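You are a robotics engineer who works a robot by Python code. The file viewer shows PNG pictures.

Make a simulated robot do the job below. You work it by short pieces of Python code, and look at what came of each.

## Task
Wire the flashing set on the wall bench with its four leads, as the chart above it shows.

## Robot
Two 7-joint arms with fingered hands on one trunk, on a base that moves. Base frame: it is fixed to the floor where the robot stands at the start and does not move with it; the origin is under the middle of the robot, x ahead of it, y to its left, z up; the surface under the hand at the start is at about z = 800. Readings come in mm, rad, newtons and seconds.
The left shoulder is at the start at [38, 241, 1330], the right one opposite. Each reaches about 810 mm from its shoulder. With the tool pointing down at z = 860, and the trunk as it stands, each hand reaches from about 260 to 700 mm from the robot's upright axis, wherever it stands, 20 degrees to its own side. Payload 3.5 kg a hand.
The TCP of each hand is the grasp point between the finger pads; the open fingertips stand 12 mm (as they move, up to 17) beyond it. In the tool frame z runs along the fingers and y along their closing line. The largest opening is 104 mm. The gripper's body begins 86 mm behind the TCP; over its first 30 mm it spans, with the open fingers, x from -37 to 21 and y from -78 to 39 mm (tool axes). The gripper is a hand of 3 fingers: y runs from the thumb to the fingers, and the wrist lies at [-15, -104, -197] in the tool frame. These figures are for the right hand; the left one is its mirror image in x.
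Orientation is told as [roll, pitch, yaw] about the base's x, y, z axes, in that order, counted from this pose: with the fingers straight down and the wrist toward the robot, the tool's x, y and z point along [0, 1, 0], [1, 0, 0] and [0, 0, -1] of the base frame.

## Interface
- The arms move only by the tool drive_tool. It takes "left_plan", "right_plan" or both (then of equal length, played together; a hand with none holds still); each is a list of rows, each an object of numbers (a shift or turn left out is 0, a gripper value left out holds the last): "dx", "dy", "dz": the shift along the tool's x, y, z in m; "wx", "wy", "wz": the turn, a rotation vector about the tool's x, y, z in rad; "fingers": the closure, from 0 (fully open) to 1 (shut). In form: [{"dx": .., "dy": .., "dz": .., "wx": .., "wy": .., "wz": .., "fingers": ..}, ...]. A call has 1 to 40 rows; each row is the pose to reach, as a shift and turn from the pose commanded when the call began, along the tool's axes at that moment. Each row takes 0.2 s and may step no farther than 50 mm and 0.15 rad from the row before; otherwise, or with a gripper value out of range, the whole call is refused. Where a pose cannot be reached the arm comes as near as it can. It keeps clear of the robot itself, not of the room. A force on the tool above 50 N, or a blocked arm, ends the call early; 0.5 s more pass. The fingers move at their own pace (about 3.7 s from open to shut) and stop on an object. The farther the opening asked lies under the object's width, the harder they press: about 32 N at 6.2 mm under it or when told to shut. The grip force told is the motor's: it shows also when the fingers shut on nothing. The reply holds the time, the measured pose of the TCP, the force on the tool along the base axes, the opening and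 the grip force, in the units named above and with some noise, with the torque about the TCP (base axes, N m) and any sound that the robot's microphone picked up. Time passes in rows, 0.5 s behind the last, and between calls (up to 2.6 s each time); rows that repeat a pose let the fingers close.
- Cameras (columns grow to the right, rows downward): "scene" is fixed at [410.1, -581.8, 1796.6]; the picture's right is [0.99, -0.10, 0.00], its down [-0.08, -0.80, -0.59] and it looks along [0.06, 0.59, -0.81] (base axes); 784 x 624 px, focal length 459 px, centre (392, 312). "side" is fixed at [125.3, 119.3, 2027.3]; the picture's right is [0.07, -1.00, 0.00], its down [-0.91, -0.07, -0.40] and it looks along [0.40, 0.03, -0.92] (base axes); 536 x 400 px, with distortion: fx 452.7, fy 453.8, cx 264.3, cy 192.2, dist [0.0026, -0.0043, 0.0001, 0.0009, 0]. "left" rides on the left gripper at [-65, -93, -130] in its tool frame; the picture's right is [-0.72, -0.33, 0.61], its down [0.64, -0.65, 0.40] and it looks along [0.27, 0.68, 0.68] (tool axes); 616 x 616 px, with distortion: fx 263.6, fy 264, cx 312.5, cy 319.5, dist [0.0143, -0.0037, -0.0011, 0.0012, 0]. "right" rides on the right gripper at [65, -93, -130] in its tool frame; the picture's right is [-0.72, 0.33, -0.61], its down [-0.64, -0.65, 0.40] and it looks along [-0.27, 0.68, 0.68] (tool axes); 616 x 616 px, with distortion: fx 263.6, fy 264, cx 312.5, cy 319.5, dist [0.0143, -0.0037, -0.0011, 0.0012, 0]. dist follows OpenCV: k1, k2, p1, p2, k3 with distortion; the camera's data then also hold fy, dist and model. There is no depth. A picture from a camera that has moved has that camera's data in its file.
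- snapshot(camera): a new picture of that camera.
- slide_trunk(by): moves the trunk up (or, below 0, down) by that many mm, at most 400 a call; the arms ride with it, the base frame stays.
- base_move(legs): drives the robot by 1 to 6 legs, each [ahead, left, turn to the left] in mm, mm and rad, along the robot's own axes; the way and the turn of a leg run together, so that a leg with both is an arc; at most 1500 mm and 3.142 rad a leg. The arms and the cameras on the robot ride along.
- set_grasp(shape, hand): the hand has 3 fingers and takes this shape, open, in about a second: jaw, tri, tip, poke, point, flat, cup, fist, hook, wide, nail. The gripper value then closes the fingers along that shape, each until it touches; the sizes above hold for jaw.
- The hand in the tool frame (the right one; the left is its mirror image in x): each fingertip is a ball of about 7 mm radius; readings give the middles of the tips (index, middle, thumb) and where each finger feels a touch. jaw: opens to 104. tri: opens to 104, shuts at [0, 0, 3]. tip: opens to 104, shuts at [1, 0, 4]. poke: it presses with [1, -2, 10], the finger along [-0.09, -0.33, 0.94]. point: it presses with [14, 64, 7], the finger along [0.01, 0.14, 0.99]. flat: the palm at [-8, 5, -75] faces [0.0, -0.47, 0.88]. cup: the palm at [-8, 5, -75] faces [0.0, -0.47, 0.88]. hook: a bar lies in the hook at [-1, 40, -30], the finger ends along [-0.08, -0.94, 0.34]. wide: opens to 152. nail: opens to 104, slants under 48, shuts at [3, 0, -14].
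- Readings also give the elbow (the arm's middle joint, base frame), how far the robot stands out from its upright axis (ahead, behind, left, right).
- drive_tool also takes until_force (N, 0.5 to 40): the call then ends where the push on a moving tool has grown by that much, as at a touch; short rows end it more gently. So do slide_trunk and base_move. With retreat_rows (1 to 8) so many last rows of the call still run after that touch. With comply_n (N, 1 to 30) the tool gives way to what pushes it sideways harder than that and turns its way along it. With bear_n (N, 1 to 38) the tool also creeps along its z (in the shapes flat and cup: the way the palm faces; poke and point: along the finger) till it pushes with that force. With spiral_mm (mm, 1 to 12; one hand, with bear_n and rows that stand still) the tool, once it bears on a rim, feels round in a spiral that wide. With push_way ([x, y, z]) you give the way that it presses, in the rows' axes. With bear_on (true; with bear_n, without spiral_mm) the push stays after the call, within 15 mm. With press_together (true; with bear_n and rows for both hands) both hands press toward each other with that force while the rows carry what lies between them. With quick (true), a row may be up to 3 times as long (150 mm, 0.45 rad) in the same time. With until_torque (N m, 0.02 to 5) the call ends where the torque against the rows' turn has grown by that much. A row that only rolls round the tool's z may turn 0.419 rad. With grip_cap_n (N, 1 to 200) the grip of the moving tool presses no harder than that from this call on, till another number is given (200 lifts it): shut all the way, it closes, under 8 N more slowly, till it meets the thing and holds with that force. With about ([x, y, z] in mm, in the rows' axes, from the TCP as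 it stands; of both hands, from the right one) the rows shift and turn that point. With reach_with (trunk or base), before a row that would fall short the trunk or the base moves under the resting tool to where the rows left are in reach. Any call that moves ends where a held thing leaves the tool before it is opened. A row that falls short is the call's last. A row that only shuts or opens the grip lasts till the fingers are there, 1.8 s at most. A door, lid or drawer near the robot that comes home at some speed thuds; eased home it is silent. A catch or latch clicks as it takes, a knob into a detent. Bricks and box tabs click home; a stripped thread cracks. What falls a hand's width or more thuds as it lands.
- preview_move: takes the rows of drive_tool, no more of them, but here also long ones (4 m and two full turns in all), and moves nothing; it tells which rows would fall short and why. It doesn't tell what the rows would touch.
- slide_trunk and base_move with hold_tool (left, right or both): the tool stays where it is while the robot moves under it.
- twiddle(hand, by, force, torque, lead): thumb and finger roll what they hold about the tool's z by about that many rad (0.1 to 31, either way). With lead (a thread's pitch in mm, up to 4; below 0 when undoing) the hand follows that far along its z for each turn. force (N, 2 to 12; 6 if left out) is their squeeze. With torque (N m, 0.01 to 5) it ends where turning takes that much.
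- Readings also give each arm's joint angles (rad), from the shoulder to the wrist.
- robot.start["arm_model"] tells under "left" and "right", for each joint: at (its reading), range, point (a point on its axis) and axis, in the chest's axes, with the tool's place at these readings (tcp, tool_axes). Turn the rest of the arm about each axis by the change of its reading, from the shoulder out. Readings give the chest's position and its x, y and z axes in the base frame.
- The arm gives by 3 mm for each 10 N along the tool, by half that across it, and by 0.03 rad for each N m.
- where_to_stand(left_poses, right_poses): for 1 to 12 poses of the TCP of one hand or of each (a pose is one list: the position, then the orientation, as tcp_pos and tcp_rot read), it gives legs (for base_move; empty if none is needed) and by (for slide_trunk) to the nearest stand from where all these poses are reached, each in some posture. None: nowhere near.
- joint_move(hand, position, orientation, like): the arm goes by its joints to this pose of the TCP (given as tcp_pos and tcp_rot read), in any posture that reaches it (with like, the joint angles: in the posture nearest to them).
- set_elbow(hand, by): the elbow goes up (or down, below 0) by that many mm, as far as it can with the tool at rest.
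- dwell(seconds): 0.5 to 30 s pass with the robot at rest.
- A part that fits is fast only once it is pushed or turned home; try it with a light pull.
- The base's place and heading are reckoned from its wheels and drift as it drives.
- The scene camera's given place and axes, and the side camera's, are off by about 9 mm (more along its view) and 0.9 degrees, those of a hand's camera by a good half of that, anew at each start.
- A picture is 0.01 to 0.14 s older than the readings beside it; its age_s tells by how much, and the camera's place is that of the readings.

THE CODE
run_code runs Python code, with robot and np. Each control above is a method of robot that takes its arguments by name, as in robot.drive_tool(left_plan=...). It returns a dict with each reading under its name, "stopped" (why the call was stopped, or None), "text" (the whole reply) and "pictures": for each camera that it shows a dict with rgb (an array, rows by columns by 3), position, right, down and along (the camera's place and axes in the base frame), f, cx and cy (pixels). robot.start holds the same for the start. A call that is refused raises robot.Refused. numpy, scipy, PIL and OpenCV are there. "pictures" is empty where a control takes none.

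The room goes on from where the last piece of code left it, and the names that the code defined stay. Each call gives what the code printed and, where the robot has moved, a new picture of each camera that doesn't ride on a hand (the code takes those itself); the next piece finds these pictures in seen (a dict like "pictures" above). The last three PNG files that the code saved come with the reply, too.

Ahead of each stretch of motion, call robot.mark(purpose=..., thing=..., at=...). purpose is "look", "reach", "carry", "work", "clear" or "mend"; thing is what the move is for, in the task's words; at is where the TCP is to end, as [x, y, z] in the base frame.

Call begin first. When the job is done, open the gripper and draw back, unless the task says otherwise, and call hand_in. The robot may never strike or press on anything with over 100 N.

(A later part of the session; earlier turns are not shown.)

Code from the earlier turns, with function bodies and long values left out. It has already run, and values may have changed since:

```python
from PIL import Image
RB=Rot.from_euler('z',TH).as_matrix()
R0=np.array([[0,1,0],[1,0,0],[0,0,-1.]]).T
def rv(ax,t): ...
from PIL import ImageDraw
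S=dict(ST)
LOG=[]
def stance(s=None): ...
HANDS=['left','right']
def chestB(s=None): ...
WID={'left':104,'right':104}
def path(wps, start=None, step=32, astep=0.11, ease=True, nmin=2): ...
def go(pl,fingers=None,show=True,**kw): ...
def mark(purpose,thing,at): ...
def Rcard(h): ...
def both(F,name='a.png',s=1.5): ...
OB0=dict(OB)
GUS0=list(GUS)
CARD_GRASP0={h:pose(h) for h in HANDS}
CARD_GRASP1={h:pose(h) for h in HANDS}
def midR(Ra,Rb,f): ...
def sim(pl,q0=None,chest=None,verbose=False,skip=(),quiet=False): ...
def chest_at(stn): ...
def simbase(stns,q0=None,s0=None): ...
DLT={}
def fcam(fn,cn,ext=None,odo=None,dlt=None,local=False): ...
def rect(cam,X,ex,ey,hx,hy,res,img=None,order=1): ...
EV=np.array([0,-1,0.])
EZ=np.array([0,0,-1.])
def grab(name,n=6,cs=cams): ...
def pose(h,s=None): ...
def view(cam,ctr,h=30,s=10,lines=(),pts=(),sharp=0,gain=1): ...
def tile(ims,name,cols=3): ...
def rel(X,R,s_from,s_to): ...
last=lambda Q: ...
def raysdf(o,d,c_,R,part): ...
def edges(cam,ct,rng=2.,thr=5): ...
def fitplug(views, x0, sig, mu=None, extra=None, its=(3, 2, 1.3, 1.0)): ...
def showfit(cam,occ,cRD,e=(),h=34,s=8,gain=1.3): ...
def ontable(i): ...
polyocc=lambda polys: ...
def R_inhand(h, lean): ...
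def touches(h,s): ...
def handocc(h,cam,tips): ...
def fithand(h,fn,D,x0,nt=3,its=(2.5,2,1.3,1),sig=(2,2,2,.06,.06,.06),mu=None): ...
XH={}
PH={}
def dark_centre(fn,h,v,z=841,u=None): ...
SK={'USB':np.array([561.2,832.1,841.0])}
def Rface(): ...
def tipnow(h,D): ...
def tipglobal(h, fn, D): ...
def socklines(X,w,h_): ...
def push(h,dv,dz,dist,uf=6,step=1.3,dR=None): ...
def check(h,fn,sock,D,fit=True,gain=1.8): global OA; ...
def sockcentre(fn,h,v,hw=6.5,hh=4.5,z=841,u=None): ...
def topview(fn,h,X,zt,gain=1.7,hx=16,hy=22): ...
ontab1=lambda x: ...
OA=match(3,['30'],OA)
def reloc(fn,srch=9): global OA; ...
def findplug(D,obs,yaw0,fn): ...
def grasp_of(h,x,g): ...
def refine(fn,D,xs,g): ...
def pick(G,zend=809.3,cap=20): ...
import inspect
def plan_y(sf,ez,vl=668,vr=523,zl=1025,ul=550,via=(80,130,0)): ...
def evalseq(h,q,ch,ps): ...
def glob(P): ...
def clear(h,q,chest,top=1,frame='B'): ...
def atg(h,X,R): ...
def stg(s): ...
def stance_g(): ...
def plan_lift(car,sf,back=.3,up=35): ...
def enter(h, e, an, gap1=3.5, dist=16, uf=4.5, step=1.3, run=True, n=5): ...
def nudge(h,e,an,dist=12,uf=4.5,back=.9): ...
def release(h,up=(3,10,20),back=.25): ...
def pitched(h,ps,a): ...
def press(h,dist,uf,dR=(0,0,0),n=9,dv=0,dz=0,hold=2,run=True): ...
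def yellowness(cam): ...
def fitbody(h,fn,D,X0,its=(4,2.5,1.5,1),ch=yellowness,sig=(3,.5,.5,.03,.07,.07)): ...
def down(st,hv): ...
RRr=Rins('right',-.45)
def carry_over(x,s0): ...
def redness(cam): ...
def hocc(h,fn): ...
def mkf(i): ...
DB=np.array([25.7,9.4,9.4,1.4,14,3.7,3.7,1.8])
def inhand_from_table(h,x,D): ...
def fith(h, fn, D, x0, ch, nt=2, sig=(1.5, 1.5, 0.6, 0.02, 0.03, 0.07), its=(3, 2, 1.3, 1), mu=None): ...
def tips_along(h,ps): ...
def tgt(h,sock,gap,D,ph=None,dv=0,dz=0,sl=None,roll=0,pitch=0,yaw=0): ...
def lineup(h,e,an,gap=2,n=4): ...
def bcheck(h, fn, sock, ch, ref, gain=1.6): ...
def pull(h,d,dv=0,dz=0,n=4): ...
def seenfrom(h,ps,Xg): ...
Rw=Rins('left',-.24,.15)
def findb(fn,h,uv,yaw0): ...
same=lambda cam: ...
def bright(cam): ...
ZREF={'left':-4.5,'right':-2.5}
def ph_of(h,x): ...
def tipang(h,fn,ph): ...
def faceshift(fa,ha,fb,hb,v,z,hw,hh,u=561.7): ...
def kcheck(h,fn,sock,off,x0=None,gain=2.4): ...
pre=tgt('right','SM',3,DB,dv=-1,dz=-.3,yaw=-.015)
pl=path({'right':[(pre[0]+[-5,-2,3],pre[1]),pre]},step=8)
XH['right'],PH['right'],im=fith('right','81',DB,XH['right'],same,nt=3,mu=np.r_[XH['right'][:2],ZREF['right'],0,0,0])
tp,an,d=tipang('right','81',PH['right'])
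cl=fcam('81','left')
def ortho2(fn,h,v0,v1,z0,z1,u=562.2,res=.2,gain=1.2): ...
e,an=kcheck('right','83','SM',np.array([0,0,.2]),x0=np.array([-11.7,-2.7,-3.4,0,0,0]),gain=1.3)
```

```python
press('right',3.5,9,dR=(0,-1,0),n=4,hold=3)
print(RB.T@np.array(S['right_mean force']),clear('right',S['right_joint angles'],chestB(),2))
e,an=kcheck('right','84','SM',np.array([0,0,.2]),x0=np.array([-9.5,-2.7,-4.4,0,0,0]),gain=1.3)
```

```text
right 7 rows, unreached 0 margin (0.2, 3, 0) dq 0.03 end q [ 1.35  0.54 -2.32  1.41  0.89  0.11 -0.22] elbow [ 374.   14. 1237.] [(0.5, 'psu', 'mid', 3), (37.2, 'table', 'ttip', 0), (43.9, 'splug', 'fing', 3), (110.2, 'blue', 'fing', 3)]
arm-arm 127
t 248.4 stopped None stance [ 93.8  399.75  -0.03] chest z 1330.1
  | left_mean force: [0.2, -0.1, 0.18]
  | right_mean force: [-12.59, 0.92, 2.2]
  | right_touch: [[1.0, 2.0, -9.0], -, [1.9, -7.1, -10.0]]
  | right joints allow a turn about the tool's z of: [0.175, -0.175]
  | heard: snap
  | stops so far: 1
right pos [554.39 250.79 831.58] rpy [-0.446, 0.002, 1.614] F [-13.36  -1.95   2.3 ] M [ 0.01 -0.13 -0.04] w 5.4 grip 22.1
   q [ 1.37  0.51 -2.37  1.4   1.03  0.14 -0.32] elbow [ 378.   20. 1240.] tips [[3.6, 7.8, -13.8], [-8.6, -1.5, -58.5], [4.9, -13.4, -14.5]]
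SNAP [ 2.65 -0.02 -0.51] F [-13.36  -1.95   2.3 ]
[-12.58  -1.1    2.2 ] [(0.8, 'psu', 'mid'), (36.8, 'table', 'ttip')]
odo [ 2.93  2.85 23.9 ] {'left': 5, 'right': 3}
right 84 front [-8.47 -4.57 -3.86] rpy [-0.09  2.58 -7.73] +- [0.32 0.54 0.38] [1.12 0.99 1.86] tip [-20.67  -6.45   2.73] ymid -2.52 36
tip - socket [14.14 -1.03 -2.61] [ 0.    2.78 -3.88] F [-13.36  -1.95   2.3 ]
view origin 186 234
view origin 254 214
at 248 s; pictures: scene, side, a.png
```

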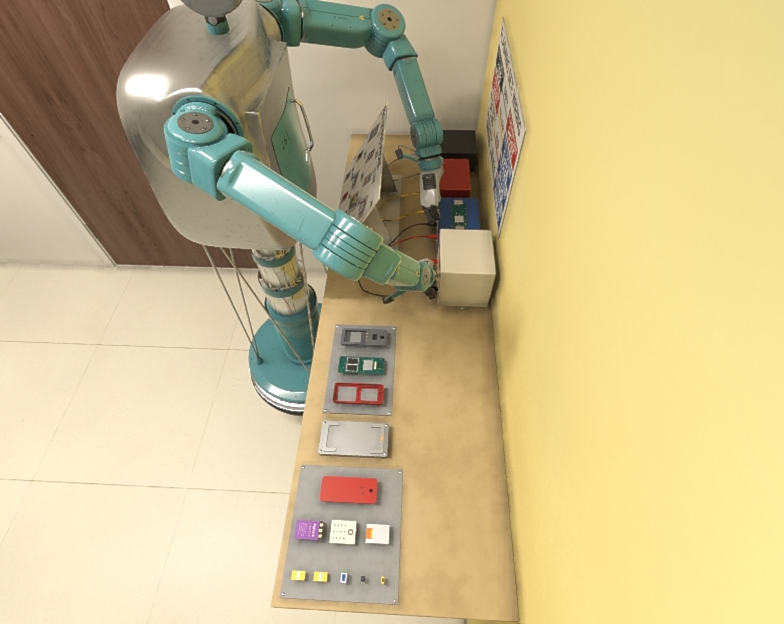

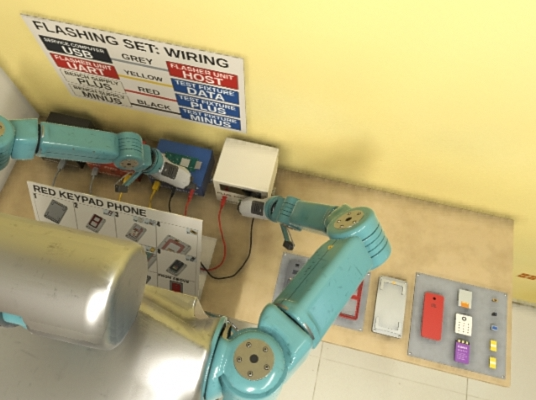

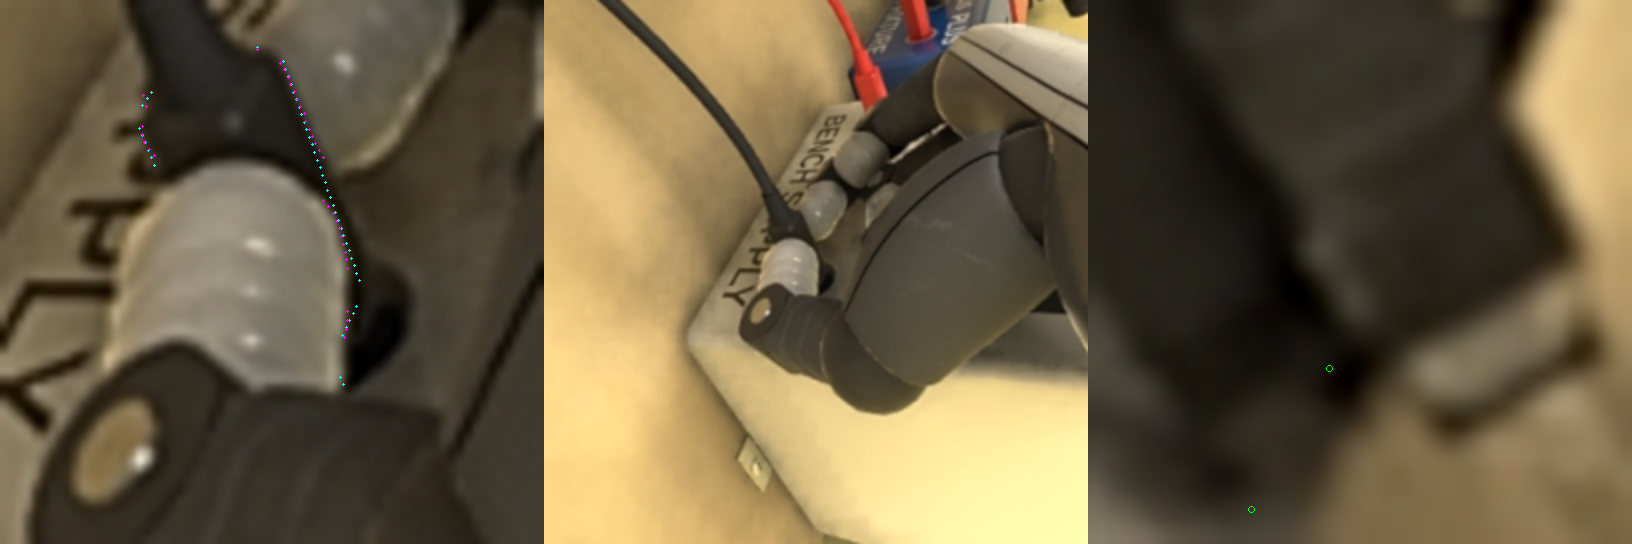

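```python
pull('right',11,dv=-.4,dz=0)
e,an=kcheck('right','85','SM',np.array([0,0,.2]),x0=np.array([-12.5,-2.7,-3.0,0,0,0]),gain=1.3)
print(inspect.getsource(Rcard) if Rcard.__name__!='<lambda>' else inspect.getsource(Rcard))
print(CARD_GRASP0,CARD_GRASP1)
for s in LOG:
    if s['time']<22:
        print(round(s['time'],1),stance(s).round(2),s['left_shape'],[(pose(h,s)[0].round().tolist(),np.round(s[h+'_joint angles'],2).tolist(),s[h+'_width'],np.round(s[h+'_contact_force'],1).tolist()) for h in HANDS])
print(OB0['card'],GUS0)
```

```text
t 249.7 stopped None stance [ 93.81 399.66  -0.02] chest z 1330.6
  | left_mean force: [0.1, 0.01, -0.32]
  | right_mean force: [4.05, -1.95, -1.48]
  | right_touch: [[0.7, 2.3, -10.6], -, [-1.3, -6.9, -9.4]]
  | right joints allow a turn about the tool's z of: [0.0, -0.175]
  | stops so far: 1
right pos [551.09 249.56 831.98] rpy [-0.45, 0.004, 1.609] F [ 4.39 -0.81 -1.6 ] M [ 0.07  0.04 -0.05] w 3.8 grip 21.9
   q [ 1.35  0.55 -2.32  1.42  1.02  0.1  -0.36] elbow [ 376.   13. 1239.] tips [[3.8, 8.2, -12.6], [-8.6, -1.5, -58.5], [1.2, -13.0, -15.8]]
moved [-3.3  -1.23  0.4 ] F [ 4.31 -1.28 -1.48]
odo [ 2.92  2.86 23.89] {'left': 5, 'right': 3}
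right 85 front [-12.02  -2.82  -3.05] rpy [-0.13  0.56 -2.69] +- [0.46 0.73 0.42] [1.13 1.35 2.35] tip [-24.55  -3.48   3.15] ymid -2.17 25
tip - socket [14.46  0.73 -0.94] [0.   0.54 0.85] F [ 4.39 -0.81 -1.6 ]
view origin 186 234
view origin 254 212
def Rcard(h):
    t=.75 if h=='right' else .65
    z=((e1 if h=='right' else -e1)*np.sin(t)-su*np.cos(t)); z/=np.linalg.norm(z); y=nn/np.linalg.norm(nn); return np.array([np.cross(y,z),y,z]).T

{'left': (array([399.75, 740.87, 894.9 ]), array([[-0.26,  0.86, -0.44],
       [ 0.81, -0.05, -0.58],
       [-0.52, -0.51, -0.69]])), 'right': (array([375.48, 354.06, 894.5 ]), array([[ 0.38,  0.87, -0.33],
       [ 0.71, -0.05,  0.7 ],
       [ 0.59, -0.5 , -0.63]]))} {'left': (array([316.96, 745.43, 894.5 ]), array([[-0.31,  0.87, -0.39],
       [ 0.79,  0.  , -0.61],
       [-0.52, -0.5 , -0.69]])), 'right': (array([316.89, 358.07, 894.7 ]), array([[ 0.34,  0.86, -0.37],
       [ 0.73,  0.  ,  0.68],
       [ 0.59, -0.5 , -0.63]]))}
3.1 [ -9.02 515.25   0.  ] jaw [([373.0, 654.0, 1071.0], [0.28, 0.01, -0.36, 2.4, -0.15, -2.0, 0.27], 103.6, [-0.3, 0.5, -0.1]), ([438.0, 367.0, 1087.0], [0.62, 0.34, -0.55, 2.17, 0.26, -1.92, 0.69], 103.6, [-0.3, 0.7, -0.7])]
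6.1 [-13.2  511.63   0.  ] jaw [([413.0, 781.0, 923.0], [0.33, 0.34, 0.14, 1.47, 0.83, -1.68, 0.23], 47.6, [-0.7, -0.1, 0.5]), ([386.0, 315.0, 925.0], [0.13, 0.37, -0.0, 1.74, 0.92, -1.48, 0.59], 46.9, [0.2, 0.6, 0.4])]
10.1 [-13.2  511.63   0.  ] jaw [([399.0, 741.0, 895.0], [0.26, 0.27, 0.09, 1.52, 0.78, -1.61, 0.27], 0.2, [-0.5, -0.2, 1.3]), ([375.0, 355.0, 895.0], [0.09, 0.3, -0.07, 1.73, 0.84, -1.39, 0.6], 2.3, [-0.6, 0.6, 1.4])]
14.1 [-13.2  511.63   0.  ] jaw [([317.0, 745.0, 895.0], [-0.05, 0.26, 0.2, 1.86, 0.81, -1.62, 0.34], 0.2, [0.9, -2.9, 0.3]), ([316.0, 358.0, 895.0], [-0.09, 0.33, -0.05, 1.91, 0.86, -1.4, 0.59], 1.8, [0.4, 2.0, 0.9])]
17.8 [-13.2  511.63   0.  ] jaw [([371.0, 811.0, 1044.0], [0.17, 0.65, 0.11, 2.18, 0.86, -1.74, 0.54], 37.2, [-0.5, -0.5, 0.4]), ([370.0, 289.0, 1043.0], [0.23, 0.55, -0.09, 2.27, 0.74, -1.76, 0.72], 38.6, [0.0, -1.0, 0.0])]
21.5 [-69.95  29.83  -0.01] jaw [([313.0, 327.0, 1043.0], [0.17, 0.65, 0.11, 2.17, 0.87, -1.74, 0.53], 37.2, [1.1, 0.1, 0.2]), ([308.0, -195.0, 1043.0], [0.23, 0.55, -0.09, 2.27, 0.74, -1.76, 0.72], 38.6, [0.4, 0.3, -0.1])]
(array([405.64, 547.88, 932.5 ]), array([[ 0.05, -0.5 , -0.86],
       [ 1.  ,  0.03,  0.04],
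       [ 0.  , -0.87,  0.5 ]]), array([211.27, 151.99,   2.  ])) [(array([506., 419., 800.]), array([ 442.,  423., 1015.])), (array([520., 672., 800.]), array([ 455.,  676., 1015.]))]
at 250 s; pictures: scene, side, a.png
```

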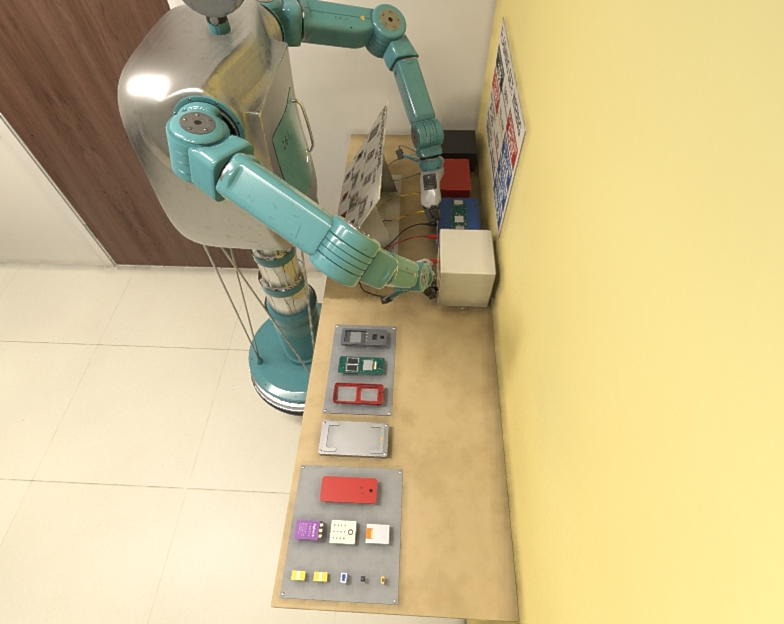

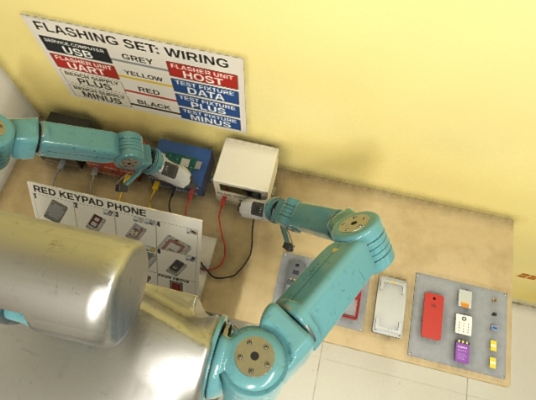

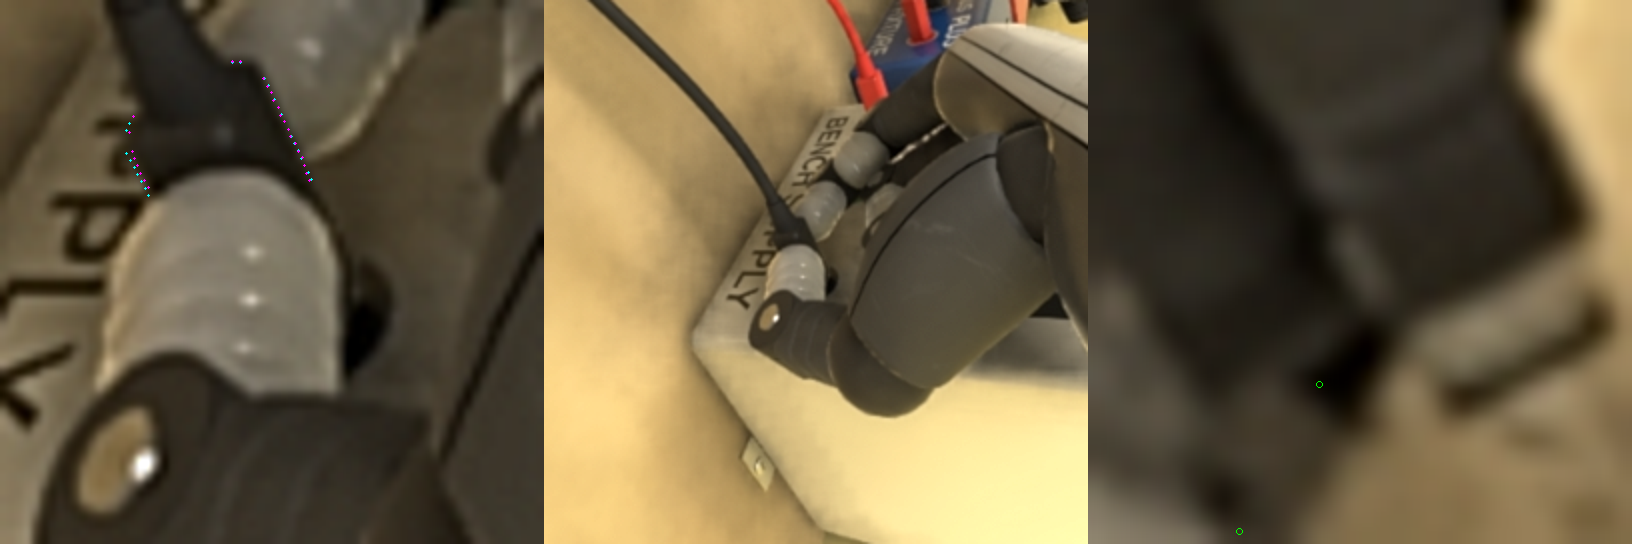

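```python
Rp_={h:rv([0,0,1],y_)@rv([0,1,0],-np.radians(43))@R0 for h,y_ in (('left',0),('right',.2))};print(Rp_['left'][:,2])
WID['right']=21
T,R=pose('right');f0={'right':[(T+[1.5,0,-.4],R)]*3+[(T+[1.5-.4*z,0,z],R) for z in (3,10,20)],'left':[pose('left')]*6}
Rl=pose('left')[1]
p2=path({'left':[atg('left',[556,485,1020],midR(Rw,Rp_['left'],.08)),atg('left',[530,560,1125],midR(Rw,Rp_['left'],.65))],
         'right':[atg('right',[515,250,925],midR(RRr,Rp_['right'],.15)),atg('right',[490,255,990],midR(RRr,Rp_['right'],.6))]},start=last(f0),step=26)
pl={h:f0[h]+p2[h] for h in HANDS};q=last(sim(pl))
SC=stg([-165,392,0]);simbase([SC],q)
ch=chest_at(SC);st={h:rel(*pl[h][-1],stance(),SC) for h in HANDS}
ZP=842;uc=258+(ZP-801)*np.tan(np.radians(30))-12/np.cos(np.radians(30));print(uc)
VP={'left':690,'right':405}
p3=path({h:[atg(h,[uc-45,VP[h]-15,ZP+50],Rp_[h]),atg(h,[uc-15,VP[h],ZP],Rp_[h])] for h in HANDS},start=st,step=28);WID.update(left=0,right=0);q=last(sim(p3,q,ch))
p4=path({h:[atg(h,[uc+d_,VP[h],ZP],Rp_[h])] for h,d_ in (('left',66),('right',47))},start=last(p3),step=10);sim(p4,q,ch,skip=('card',));WID.update(left=15,right=21)
```

```text
[ 0.68  0.   -0.73]
left 22 rows, unreached 0 margin (0.09, 4, 21) dq 0.19 end q [ 1.2   1.16 -1.52  2.43  0.09 -0.9   1.08] elbow [ 279.  900. 1271.] [(17.5, 'card', 'cam', 7), (24.2, 'blue', 'tip', 0), (39.6, 'lwall', 'elbow', 21), (45.9, 'psu', 'fing', 0)]
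right 22 rows, unreached 0 margin (0.24, 3, 0) dq 0.16 end q [ 0.09  0.85 -0.74  2.19 -0.12 -0.49  0.49] elbow [ 147.  -56. 1116.] [(3.2, 'psu', 'mid', 0), (36.7, 'table', 'tip', 0), (39.0, 'splug', 'fing', 0), (93.1, 'card', 'palm', 21)]
arm-arm 116
base path {'left': (39.6, 'card', 'thumb', 0, np.float64(0.33)), 'right': (49.2, 'card', 'fing', 0, np.float64(0.42))}
267.81495457622367
left 14 rows, unreached 0 margin (0.07, 4, 1) dq 0.21 end q [ 0.47  0.87 -1.6   1.48 -1.2  -1.13  2.45] elbow [ -27.  853. 1131.] [(12.6, 'card', 'dip', 13), (27.6, 'lwall', 'elbow', 3), (30.3, 'table', 'ttip', 13), (135.3, 'gus', 'fing', 6)]
right 14 rows, unreached 0 margin (0.0, 2, 10) dq 0.64 end q [-0.18 -0.39 -0.14  1.24 -0.21  0.3  -0.23] elbow [-166.  284. 1053.] [(12.8, 'card', 'dip', 13), (30.3, 'table', 'ttip', 13), (138.6, 'gus', 'fing', 13), (263.8, 'fplug', 'dip', 13)]
arm-arm 145
left 11 rows, unreached 0 margin (0.49, 7, 9) dq 0.03 end q [ 0.6   0.75 -1.57  1.25 -1.17 -0.95  2.51] elbow [  10.  825. 1124.] [(16.9, 'table', 'thumb', 4), (60.1, 'gus', 'fing', 10), (94.4, 'lwall', 'elbow', 0), (206.8, 'red', 'fing', 10)]
right 11 rows, unreached 0 margin (0.01, 2, 0) dq 0.03 end q [ 0.05 -0.35 -0.17  1.04  0.11  0.3  -0.44] elbow [-103.  270. 1047.] [(16.9, 'table', 'thumb', 9), (79.8, 'gus', 'fing', 10), (202.4, 'fplug', 'dip', 10), (208.1, 'splug', 'dip', 10)]
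arm-arm 145
at 250 s; pictures: none, as the robot has not moved
```

```python
def plan_card(sc,tilt,yl,yr,Ll,Lr,fl,fr):
    Rp_={h:rv([0,0,1],y_)@rv([0,1,0],-np.radians(tilt))@R0 for h,y_ in (('left',yl),('right',yr))}
    WID.update(left=15,right=21)
    p2=path({'left':[atg('left',[558,480,1020],midR(Rw,R0,.08)),atg('left',Ll,midR(Rw,R0,fl))],
             'right':[atg('right',[520,245,925],midR(RRr,R0,.15)),atg('right',Lr,midR(RRr,R0,fr))]},start=last(f0),step=26)
    pl={h:f0[h]+p2[h] for h in HANDS};q=last(sim(pl))
    SC=stg(sc);simbase([SC],q);ch=chest_at(SC);st={h:rel(*pl[h][-1],stance(),SC) for h in HANDS}
    p3=path({h:[atg(h,[232,VP[h]-5,900],Rp_[h]),atg(h,[236,VP[h],832],Rp_[h])] for h in HANDS},start=st,step=28);WID.update(left=0,right=0);q=last(sim(p3,q,ch))
    p4=path({h:[atg(h,[255+d_,VP[h],832],Rp_[h])] for h,d_ in (('left',66),('right',47))},start=last(p3),step=10);sim(p4,q,ch,skip=('card',));WID.update(left=15,right=21)
    return pl,SC,Rp_
VP={'left':690,'right':405}
for a_ in [([-120,470,0],20,-.15,.3,[545,580,1115],[520,270,1105],.8,.8),([-120,500,0],20,-.15,.3,[545,590,1115],[520,260,1105],1,1)]:
    print(a_);plan_card(*a_)
```

```text
([-120, 470, 0], 20, -0.15, 0.3, [545, 580, 1115], [520, 270, 1105], 0.8, 0.8)
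left 23 rows, unreached 0 margin (0.33, 4, 22) dq 0.18 end q [ 1.75  0.97 -1.83  2.18  0.93 -1.08  1.08] elbow [ 336.  866. 1346.] [(18.9, 'card', 'cam', 7), (24.2, 'blue', 'tip', 0), (45.6, 'psu', 'fing', 6), (48.2, 'pcb', 'tip', 0)]
right 23 rows, unreached 0 margin (0.24, 3, 0) dq 0.16 end q [ 1.1   0.73 -1.18  2.26  0.64 -1.53  1.  ] elbow [ 333.  -30. 1219.] [(3.2, 'psu', 'mid', 0), (36.7, 'table', 'tip', 0), (39.0, 'splug', 'fing', 0), (103.2, 'card', 'cam', 17)]
arm-arm 116
base path {'left': (-5.3, 'lwall', 'elbow', 0, np.float64(1.0)), 'right': (37.6, 'card', 'tip', 0, np.float64(0.62))}
left 13 rows, unreached 0 margin (0.11, 4, 4) dq 0.2 end q [ 0.83  0.87 -2.04  1.84 -0.69 -1.08  2.14] elbow [  73.  932. 1169.] [(-30.1, 'lwall', 'elbow', 5), (13.9, 'card', 'dip', 12), (29.7, 'table', 'tip', 12), (80.1, 'gus', 'fing', 3)]
right 13 rows, unreached 0 margin (0.16, 4, 3) dq 0.14 end q [ 0.49  0.56 -1.57  1.75 -0.62 -0.99  1.62] elbow [  24.  102. 1085.] [(14.3, 'card', 'dip', 12), (29.7, 'table', 'tip', 12), (94.9, 'gus', 'fing', 4), (267.1, 'fplug', 'fing', 12)]
arm-arm 178
left 11 rows, unreached 0 margin (0.52, 3, 0) dq 0.03 end q [ 0.94  0.79 -1.99  1.63 -0.56 -0.88  2.14] elbow [ 105.  911. 1175.] [(13.0, 'lwall', 'elbow', 0), (19.7, 'table', 'thumb', 6), (63.5, 'gus', 'fing', 10), (205.8, 'red', 'fing', 10)]
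right 11 rows, unreached 0 margin (0.77, 4, 0) dq 0.02 end q [ 0.6   0.5  -1.53  1.59 -0.5  -0.86  1.6 ] elbow [  56.  116. 1093.] [(19.7, 'table', 'thumb', 7), (83.3, 'gus', 'fing', 10), (201.5, 'fplug', 'fing', 10), (209.7, 'splug', 'fing', 10)]
arm-arm 179
([-120, 500, 0], 20, -0.15, 0.3, [545, 590, 1115], [520, 260, 1105], 1, 1)
left 26 rows, unreached 0 margin (0.31, 4, 25) dq 0.18 end q [ 1.7   0.95 -1.79  2.2   0.88 -1.27  1.41] elbow [ 342.  862. 1340.] [(18.7, 'card', 'cam', 7), (24.2, 'blue', 'tip', 0), (45.8, 'psu', 'fing', 6), (48.2, 'pcb', 'tip', 0)]
right 26 rows, unreached 0 margin (0.24, 3, 0) dq 0.16 end q [ 1.1   0.69 -1.16  2.24  0.65 -1.72  1.28] elbow [ 341.  -19. 1215.] [(3.2, 'psu', 'mid', 0), (36.7, 'table', 'tip', 0), (39.0, 'splug', 'fing', 0), (95.6, 'card', 'cam', 18)]
arm-arm 116
base path {'left': (-31.0, 'lwall', 'elbow', 0, np.float64(1.0)), 'right': (35.4, 'card', 'tip', 0, np.float64(0.62))}
left 13 rows, unreached 0 margin (0.11, 4, 3) dq 0.19 end q [ 0.86  0.78 -2.09  1.84 -0.63 -1.16  2.12] elbow [  91.  942. 1160.] [(-39.7, 'lwall', 'elbow', 3), (13.8, 'card', 'dip', 12), (29.6, 'table', 'tip', 12), (76.9, 'gus', 'fing', 3)]
right 13 rows, unreached 0 margin (0.15, 4, 3) dq 0.15 end q [ 0.56  0.64 -1.66  1.78 -0.63 -0.99  1.72] elbow [  33.  109. 1103.] [(14.3, 'card', 'dip', 12), (29.7, 'table', 'tip', 12), (91.6, 'gus', 'fing', 3), (267.1, 'fplug', 'fing', 12)]
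arm-arm 153
left 11 rows, unreached 0 margin (0.49, 3, 0) dq 0.03 end q [ 0.96  0.71 -2.03  1.64 -0.5  -0.95  2.12] elbow [ 120.  922. 1170.] [(2.6, 'lwall', 'elbow', 0), (19.7, 'table', 'thumb', 6), (63.5, 'gus', 'fing', 10), (205.8, 'red', 'fing', 10)]
right 11 rows, unreached 0 margin (0.73, 4, 0) dq 0.02 end q [ 0.67  0.58 -1.62  1.62 -0.52 -0.85  1.7 ] elbow [  63.  124. 1111.] [(19.7, 'table', 'thumb', 7), (83.3, 'gus', 'fing', 10), (201.5, 'fplug', 'fing', 10), (209.7, 'splug', 'fing', 10)]
arm-arm 179
at 250 s; pictures: none, as the robot has not moved
```

```python
VP={'left':670,'right':405}
for a_ in [([-180,385,0],20,0,.35,[550,560,1110],[525,250,1000],.7,.8),([-200,385,0],20,-.1,.35,[550,560,1110],[525,250,1000],.7,.6),([-200,370,0],15,-.1,.35,[550,540,1110],[525,240,980],.7,.6)]:
    print(a_);pl,SC,Rp_=plan_card(*a_)
```

```text
([-180, 385, 0], 20, 0, 0.35, [550, 560, 1110], [525, 250, 1000], 0.7, 0.8)
left 22 rows, unreached 0 margin (0.38, 4, 21) dq 0.17 end q [ 1.75  0.91 -1.85  2.13  0.96 -1.    0.94] elbow [ 348.  855. 1348.] [(18.9, 'card', 'cam', 7), (24.2, 'blue', 'tip', 0), (45.7, 'psu', 'fing', 6), (48.2, 'pcb', 'tip', 0)]
right 22 rows, unreached 0 margin (0.24, 3, 0) dq 0.16 end q [ 0.84  0.78 -1.22  2.13  0.38 -1.28  0.95] elbow [ 289.  -39. 1172.] [(3.2, 'psu', 'mid', 0), (36.7, 'table', 'tip', 0), (39.0, 'splug', 'fing', 0), (56.4, 'card', 'cam', 21)]
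arm-arm 116
base path {'left': (37.9, 'card', 'tip', 0, np.float64(0.58)), 'right': (55.1, 'psu', 'tip', 0, np.float64(0.0))}
left 14 rows, unreached 0 margin (0.26, 4, 3) dq 0.17 end q [ 0.84  0.93 -1.91  1.7  -0.6  -0.94  2.18] elbow [   7.  860. 1180.] [(13.6, 'card', 'dip', 13), (29.6, 'table', 'tip', 13), (43.7, 'lwall', 'elbow', 6), (108.6, 'gus', 'fing', 6)]
right 14 rows, unreached 0 margin (0.39, 4, 0) dq 0.11 end q [ 0.53  0.27 -1.43  1.45 -0.51 -0.87  1.44] elbow [ -10.   99. 1067.] [(14.5, 'card', 'dip', 13), (29.7, 'table', 'tip', 13), (118.9, 'gus', 'fing', 6), (267.5, 'fplug', 'fing', 13)]
arm-arm 145
left 11 rows, unreached 0 margin (0.66, 3, 0) dq 0.03 end q [ 0.94  0.8  -1.87  1.43 -0.48 -0.74  2.16] elbow [  44.  829. 1177.] [(19.7, 'table', 'thumb', 6), (63.1, 'gus', 'fing', 10), (87.5, 'lwall', 'elbow', 0), (205.3, 'red', 'fing', 10)]
right 11 rows, unreached 0 margin (0.59, 2, 10) dq 0.03 end q [ 0.65  0.19 -1.41  1.22 -0.42 -0.71  1.43] elbow [  23.  122. 1083.] [(19.7, 'table', 'thumb', 7), (83.6, 'gus', 'fing', 10), (201.9, 'fplug', 'fing', 10), (210.5, 'splug', 'fing', 10)]
arm-arm 145
([-200, 385, 0], 20, -0.1, 0.35, [550, 560, 1110], [525, 250, 1000], 0.7, 0.6)
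left 22 rows, unreached 0 margin (0.38, 4, 21) dq 0.17 end q [ 1.75  0.91 -1.85  2.13  0.96 -1.    0.94] elbow [ 348.  855. 1348.] [(18.8, 'card', 'cam', 7), (24.2, 'blue', 'tip', 0), (45.6, 'psu', 'fing', 6), (48.2, 'pcb', 'tip', 0)]
right 22 rows, unreached 0 margin (0.24, 3, 0) dq 0.15 end q [ 0.91  0.86 -1.32  2.12  0.44 -1.05  0.69] elbow [ 287.  -57. 1193.] [(3.2, 'psu', 'mid', 0), (36.7, 'table', 'tip', 0), (39.0, 'splug', 'fing', 0), (82.4, 'card', 'cam', 21)]
arm-arm 116
base path {'left': (37.9, 'card', 'tip', 0, np.float64(0.54)), 'right': (56.5, 'card', 'fing', 0, np.float64(0.54))}
left 13 rows, unreached 0 margin (0.31, 4, 2) dq 0.18 end q [ 0.81  0.94 -1.81  1.62 -0.66 -0.76  2.15] elbow [ -16.  862. 1179.] [(13.7, 'card', 'dip', 12), (29.6, 'table', 'tip', 12), (45.0, 'lwall', 'elbow', 5), (113.0, 'gus', 'fing', 6)]
right 13 rows, unreached 0 margin (0.39, 4, 0) dq 0.11 end q [ 0.52  0.24 -1.35  1.39 -0.49 -0.8   1.38] elbow [ -30.  108. 1065.] [(14.5, 'card', 'dip', 12), (29.7, 'table', 'tip', 12), (123.9, 'gus', 'fing', 6), (267.5, 'fplug', 'fing', 12)]
arm-arm 159
left 11 rows, unreached 0 margin (0.75, 3, 0) dq 0.04 end q [ 0.91  0.79 -1.78  1.32 -0.57 -0.56  2.15] elbow [  23.  827. 1173.] [(19.7, 'table', 'thumb', 6), (63.7, 'gus', 'fing', 10), (86.1, 'lwall', 'elbow', 0), (205.6, 'red', 'fing', 10)]
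right 11 rows, unreached 0 margin (0.55, 2, 10) dq 0.03 end q [ 0.64  0.15 -1.33  1.13 -0.41 -0.64  1.37] elbow [   5.  134. 1083.] [(19.7, 'table', 'thumb', 7), (83.6, 'gus', 'fing', 10), (201.9, 'fplug', 'fing', 10), (210.5, 'splug', 'fing', 10)]
arm-arm 159
([-200, 370, 0], 15, -0.1, 0.35, [550, 540, 1110], [525, 240, 980], 0.7, 0.6)
left 22 rows, unreached 0 margin (0.39, 4, 21) dq 0.17 end q [ 1.74  0.85 -1.84  2.12  0.95 -1.03  0.99] elbow [ 362.  841. 1348.] [(18.8, 'card', 'cam', 7), (24.2, 'blue', 'tip', 0), (45.8, 'psu', 'fing', 6), (48.2, 'pcb', 'tip', 0)]
right 22 rows, unreached 0 margin (0.24, 3, 0) dq 0.15 end q [ 0.87  0.88 -1.32  2.08  0.41 -0.98  0.69] elbow [ 277.  -60. 1188.] [(3.2, 'psu', 'mid', 0), (36.7, 'table', 'tip', 0), (39.0, 'splug', 'fing', 0), (85.3, 'card', 'cam', 21)]
arm-arm 116
base path {'left': (37.9, 'card', 'tip', 0, np.float64(0.54)), 'right': (38.4, 'psu', 'tip', 0, np.float64(0.0))}
left 14 rows, unreached 0 margin (0.31, 4, 3) dq 0.15 end q [ 0.85  0.98 -1.81  1.63 -0.52 -0.67  2.05] elbow [ -16.  854. 1191.] [(12.0, 'card', 'dip', 13), (29.0, 'table', 'tip', 13), (57.4, 'lwall', 'elbow', 6), (113.3, 'gus', 'fing', 6)]
right 14 rows, unreached 0 margin (0.43, 4, 0) dq 0.11 end q [ 0.56  0.19 -1.36  1.36 -0.33 -0.85  1.27] elbow [ -18.  108. 1070.] [(12.9, 'card', 'dip', 13), (29.1, 'table', 'tip', 13), (125.2, 'gus', 'fing', 7), (264.8, 'fplug', 'fing', 13)]
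arm-arm 156
left 11 rows, unreached 0 margin (0.76, 3, 0) dq 0.04 end q [ 0.96  0.81 -1.8   1.32 -0.39 -0.48  2.01] elbow [  26.  817. 1184.] [(22.6, 'table', 'ttip', 3), (61.8, 'gus', 'fing', 10), (94.0, 'lwall', 'elbow', 0), (202.9, 'red', 'fing', 10)]
right 11 rows, unreached 0 margin (0.5, 2, 9) dq 0.03 end q [ 0.69  0.1  -1.34  1.09 -0.22 -0.68  1.24] elbow [  16.  136. 1090.] [(22.6, 'table', 'ttip', 4), (81.7, 'gus', 'fing', 10), (199.2, 'fplug', 'fing', 10), (208.2, 'splug', 'fing', 10)]
arm-arm 156
at 250 s; pictures: none, as the robot has not moved
```

```python
VP={'left':655,'right':405}
pl,SC,Rp_=plan_card([-200,370,0],20,-.1,.35,[550,535,1110],[515,240,1000],.6,.55)
mark('clear','black lead plug in supply MINUS',pl['right'][-1][0])
go(pl,{'right':.8,'left':None})
F=grab('86',10);reloc('86',3);both(F)
print({h:clear(h,S[h+'_joint angles'],chestB(),2) for h in HANDS});simbase([SC])
```

```text
left 20 rows, unreached 0 margin (0.42, 4, 19) dq 0.18 end q [ 1.76  0.85 -1.86  2.1   1.01 -0.95  0.8 ] elbow [ 362.  841. 1352.] [(19.0, 'card', 'cam', 7), (24.2, 'blue', 'tip', 0), (45.6, 'psu', 'fing', 6), (48.2, 'pcb', 'tip', 0)]
right 20 rows, unreached 0 margin (0.24, 3, 0) dq 0.16 end q [ 0.91  0.92 -1.34  2.16  0.46 -0.98  0.62] elbow [ 276.  -70. 1202.] [(3.2, 'psu', 'mid', 0), (36.7, 'table', 'tip', 0), (39.0, 'splug', 'fing', 0), (102.5, 'card', 'cam', 19)]
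arm-arm 116
base path {'left': (37.8, 'card', 'tip', 0, np.float64(0.54)), 'right': (61.1, 'psu', 'dip', 0, np.float64(0.0))}
left 14 rows, unreached 0 margin (0.32, 4, 3) dq 0.18 end q [ 0.78  0.94 -1.77  1.62 -0.66 -0.75  2.13] elbow [ -21.  847. 1177.] [(13.7, 'card', 'dip', 13), (29.6, 'table', 'tip', 13), (59.2, 'lwall', 'elbow', 6), (120.7, 'gus', 'fing', 7)]
right 14 rows, unreached 0 margin (0.36, 4, 0) dq 0.11 end q [ 0.52  0.2  -1.35  1.35 -0.5  -0.81  1.37] elbow [ -29.  107. 1063.] [(14.5, 'card', 'dip', 13), (29.7, 'table', 'tip', 13), (126.9, 'gus', 'fing', 7), (267.5, 'fplug', 'fing', 13)]
arm-arm 144
left 11 rows, unreached 0 margin (0.79, 3, 0) dq 0.04 end q [ 0.89  0.79 -1.75  1.32 -0.57 -0.55  2.12] elbow [  19.  812. 1170.] [(19.7, 'table', 'thumb', 6), (67.3, 'gus', 'fing', 10), (100.5, 'lwall', 'elbow', 0), (204.3, 'dataplug', 'fing', 10)]
right 11 rows, unreached 0 margin (0.5, 2, 10) dq 0.03 end q [ 0.64  0.1  -1.32  1.09 -0.42 -0.64  1.37] elbow [   5.  134. 1082.] [(19.7, 'table', 'thumb', 7), (83.6, 'gus', 'fing', 10), (201.9, 'fplug', 'fing', 10), (210.5, 'splug', 'fing', 10)]
arm-arm 144
t 254.2 stopped None stance [ 93.8  399.75  -0.02] chest z 1332.9
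  | left joints allow a turn about the tool's z of: [3.491, -2.269]
  | right joints allow a turn about the tool's z of: [1.92, -3.84]
  | stops so far: 1
left pos [ 558.42  534.59 1095.99] rpy [0.122, 0.012, -0.653] F [ 0.94 -0.15  0.2 ] M [0.01 0.01 0.  ] w 15.4 grip 0.0
   q [ 1.73  0.85 -1.83  2.1   1.   -0.96  0.79] elbow [ 361.  845. 1348.] tips [[-2.8, 14.6, -14.0], [8.2, -2.6, -47.5], [-2.9, -15.3, -15.1]]
right pos [515.02 234.01 985.23] rpy [-0.198, -0.091, 0.685] F [0.56 0.29 0.5 ] M [ 0.03  0.02 -0.04] w 21.7 grip 0.0
   q [ 0.88  0.92 -1.31  2.16  0.46 -0.98  0.61] elbow [ 272.  -69. 1202.] tips [[1.9, 18.1, -13.6], [-9.4, -4.0, -47.5], [1.8, -18.8, -15.3]]
odo [ 2.74  2.62 24.04] {'left': 30, 'right': 37}
{'left': [(95.9, 'lwall', 'elbow'), (110.9, 'card', 'thumb')], 'right': [(62.4, 'psu', 'dip'), (104.1, 'card', 'cam')]}
base path {'left': (38.8, 'card', 'tip', 0, np.float64(0.54)), 'right': (62.4, 'psu', 'dip', 0, np.float64(0.0))}
at 254 s; pictures: scene, side, a.png
```

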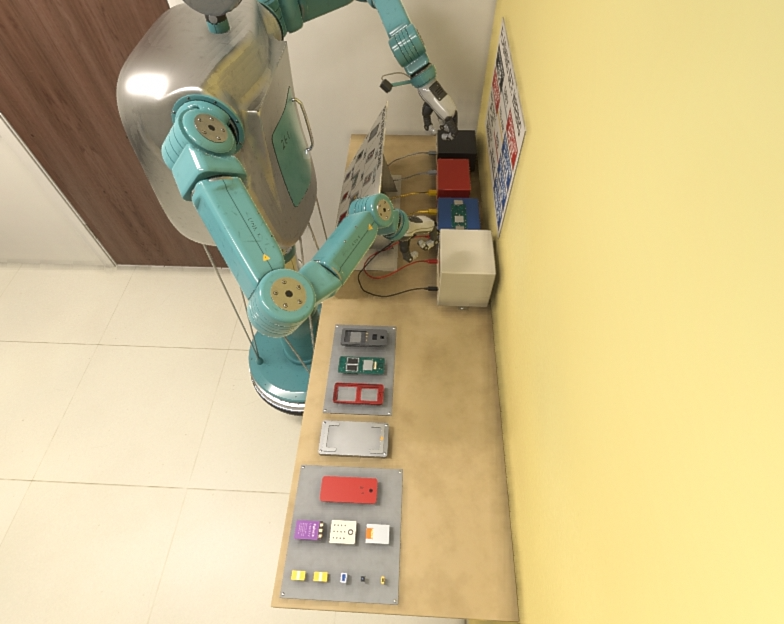

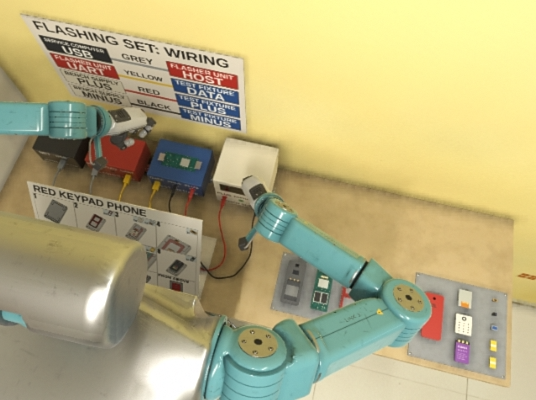

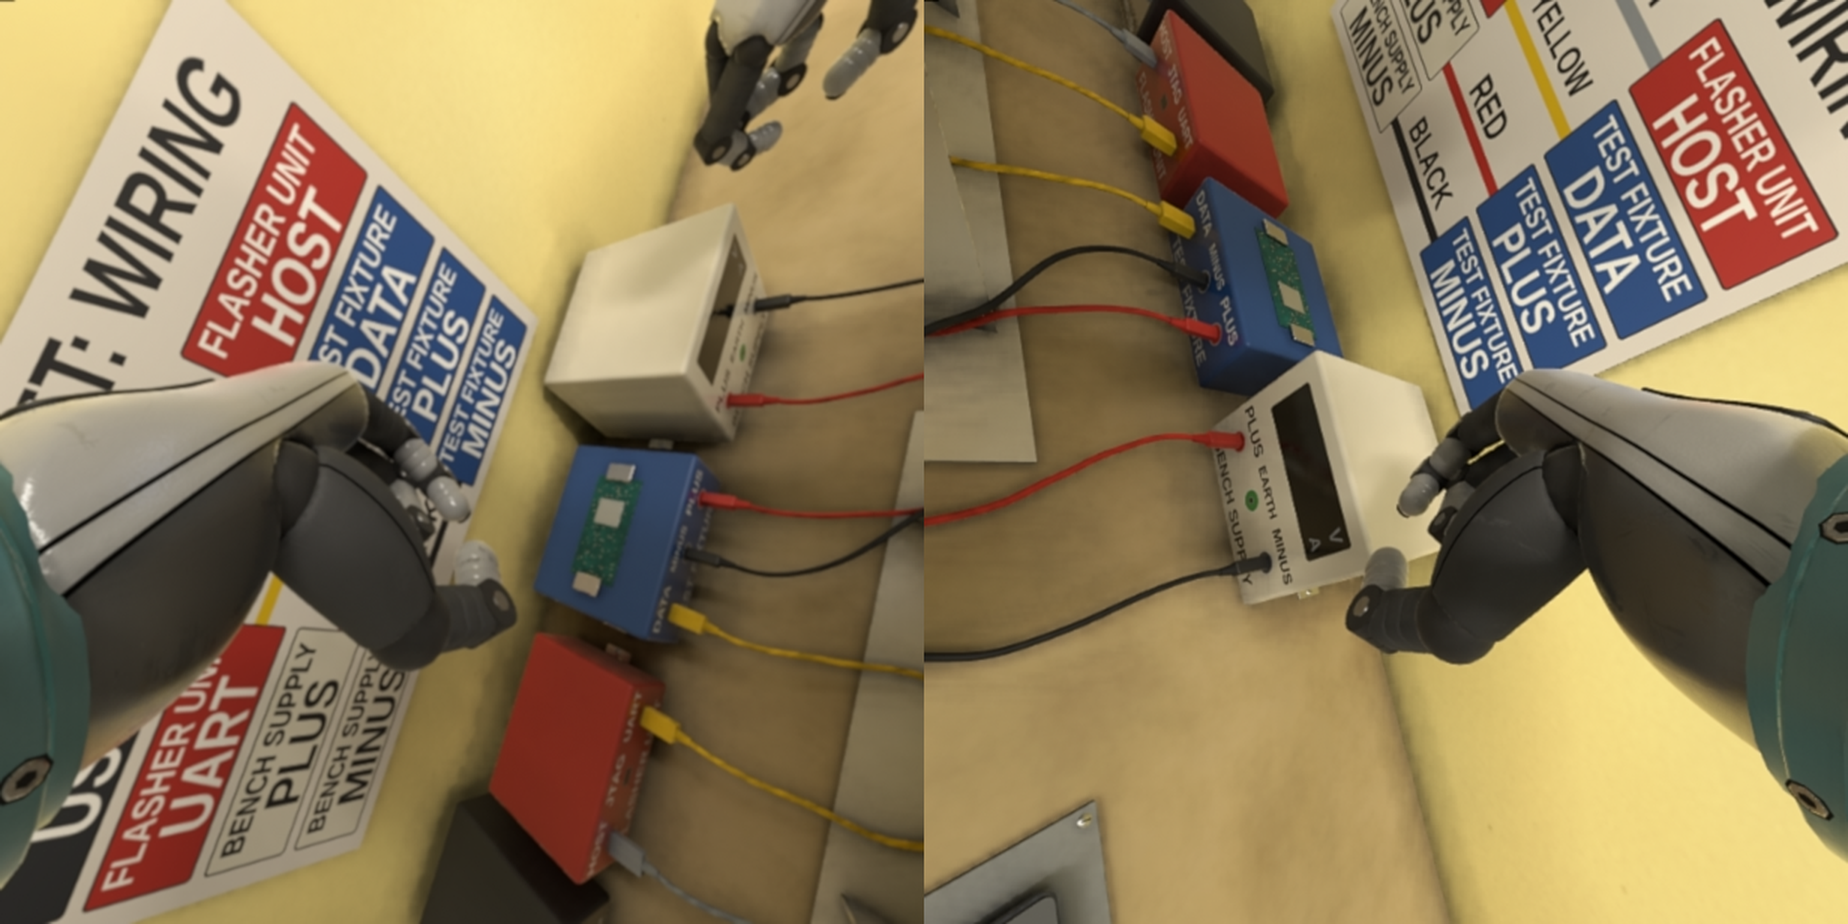

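```python
ims=[]
for fn,h,s in (('22','left','USB'),('23','left','USB'),('24','left','USB'),('25','left','USB'),('30','left','USB'),('27','right','HOST'),('28','right','HOST'),('29','right','HOST'),('37','left','HOST'),('42','left','HOST'),('86','left','HOST'),('42','left','UART'),('86','left','UART'),('80','left','DATA'),('86','left','DATA')):
    zt=SK[s][2]+(4 if s in('USB','HOST') else 5.5)
    im=Image.fromarray(topview(fn,h,SK[s],zt,gain=1.7));ImageDraw.Draw(im).text((200,420),fn+' '+s,fill='lime');ims.append(np.array(im))
tile(ims,'a.png',5)
for s in LOG:
    if 72<s['time']<90: h='left' if s['time']<78 else 'right';print(round(s['time'],1),touches(h,s),[l for l in s['text'].split('\n') if 'heard' in l])
```

```text
73.2 [[-0.9, 7.5, -10.1], [19.0, 23.8, -28.9], [-2.8, -8.8, -11.8]] []
74.4 [[-0.4, 6.5, -8.9], [18.4, 24.3, -29.4], [-1.9, -9.0, -9.0]] ['heard: snap']
75.9 [[-1.3, 7.1, -9.0], None, [-0.2, -9.0, -9.9]] []
80.5 [[2.2, 7.0, -8.4], None, [1.8, -8.2, -11.3]] []
83.7 [[3.6, 6.8, -8.5], None, [3.6, -9.2, -11.0]] []
86.0 [[7.3, 6.3, -9.7], [-17.8, 23.3, -28.5], [7.3, -9.7, -11.1]] []
87.4 [[2.9, 6.8, -8.9], [-16.9, 22.7, -29.5], [4.3, -8.7, -10.3]] ['heard: snap']
89.2 [[0.5, 6.8, -8.0], None, [2.1, -8.9, -11.2]] []
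at 254 s; pictures: a.png
```

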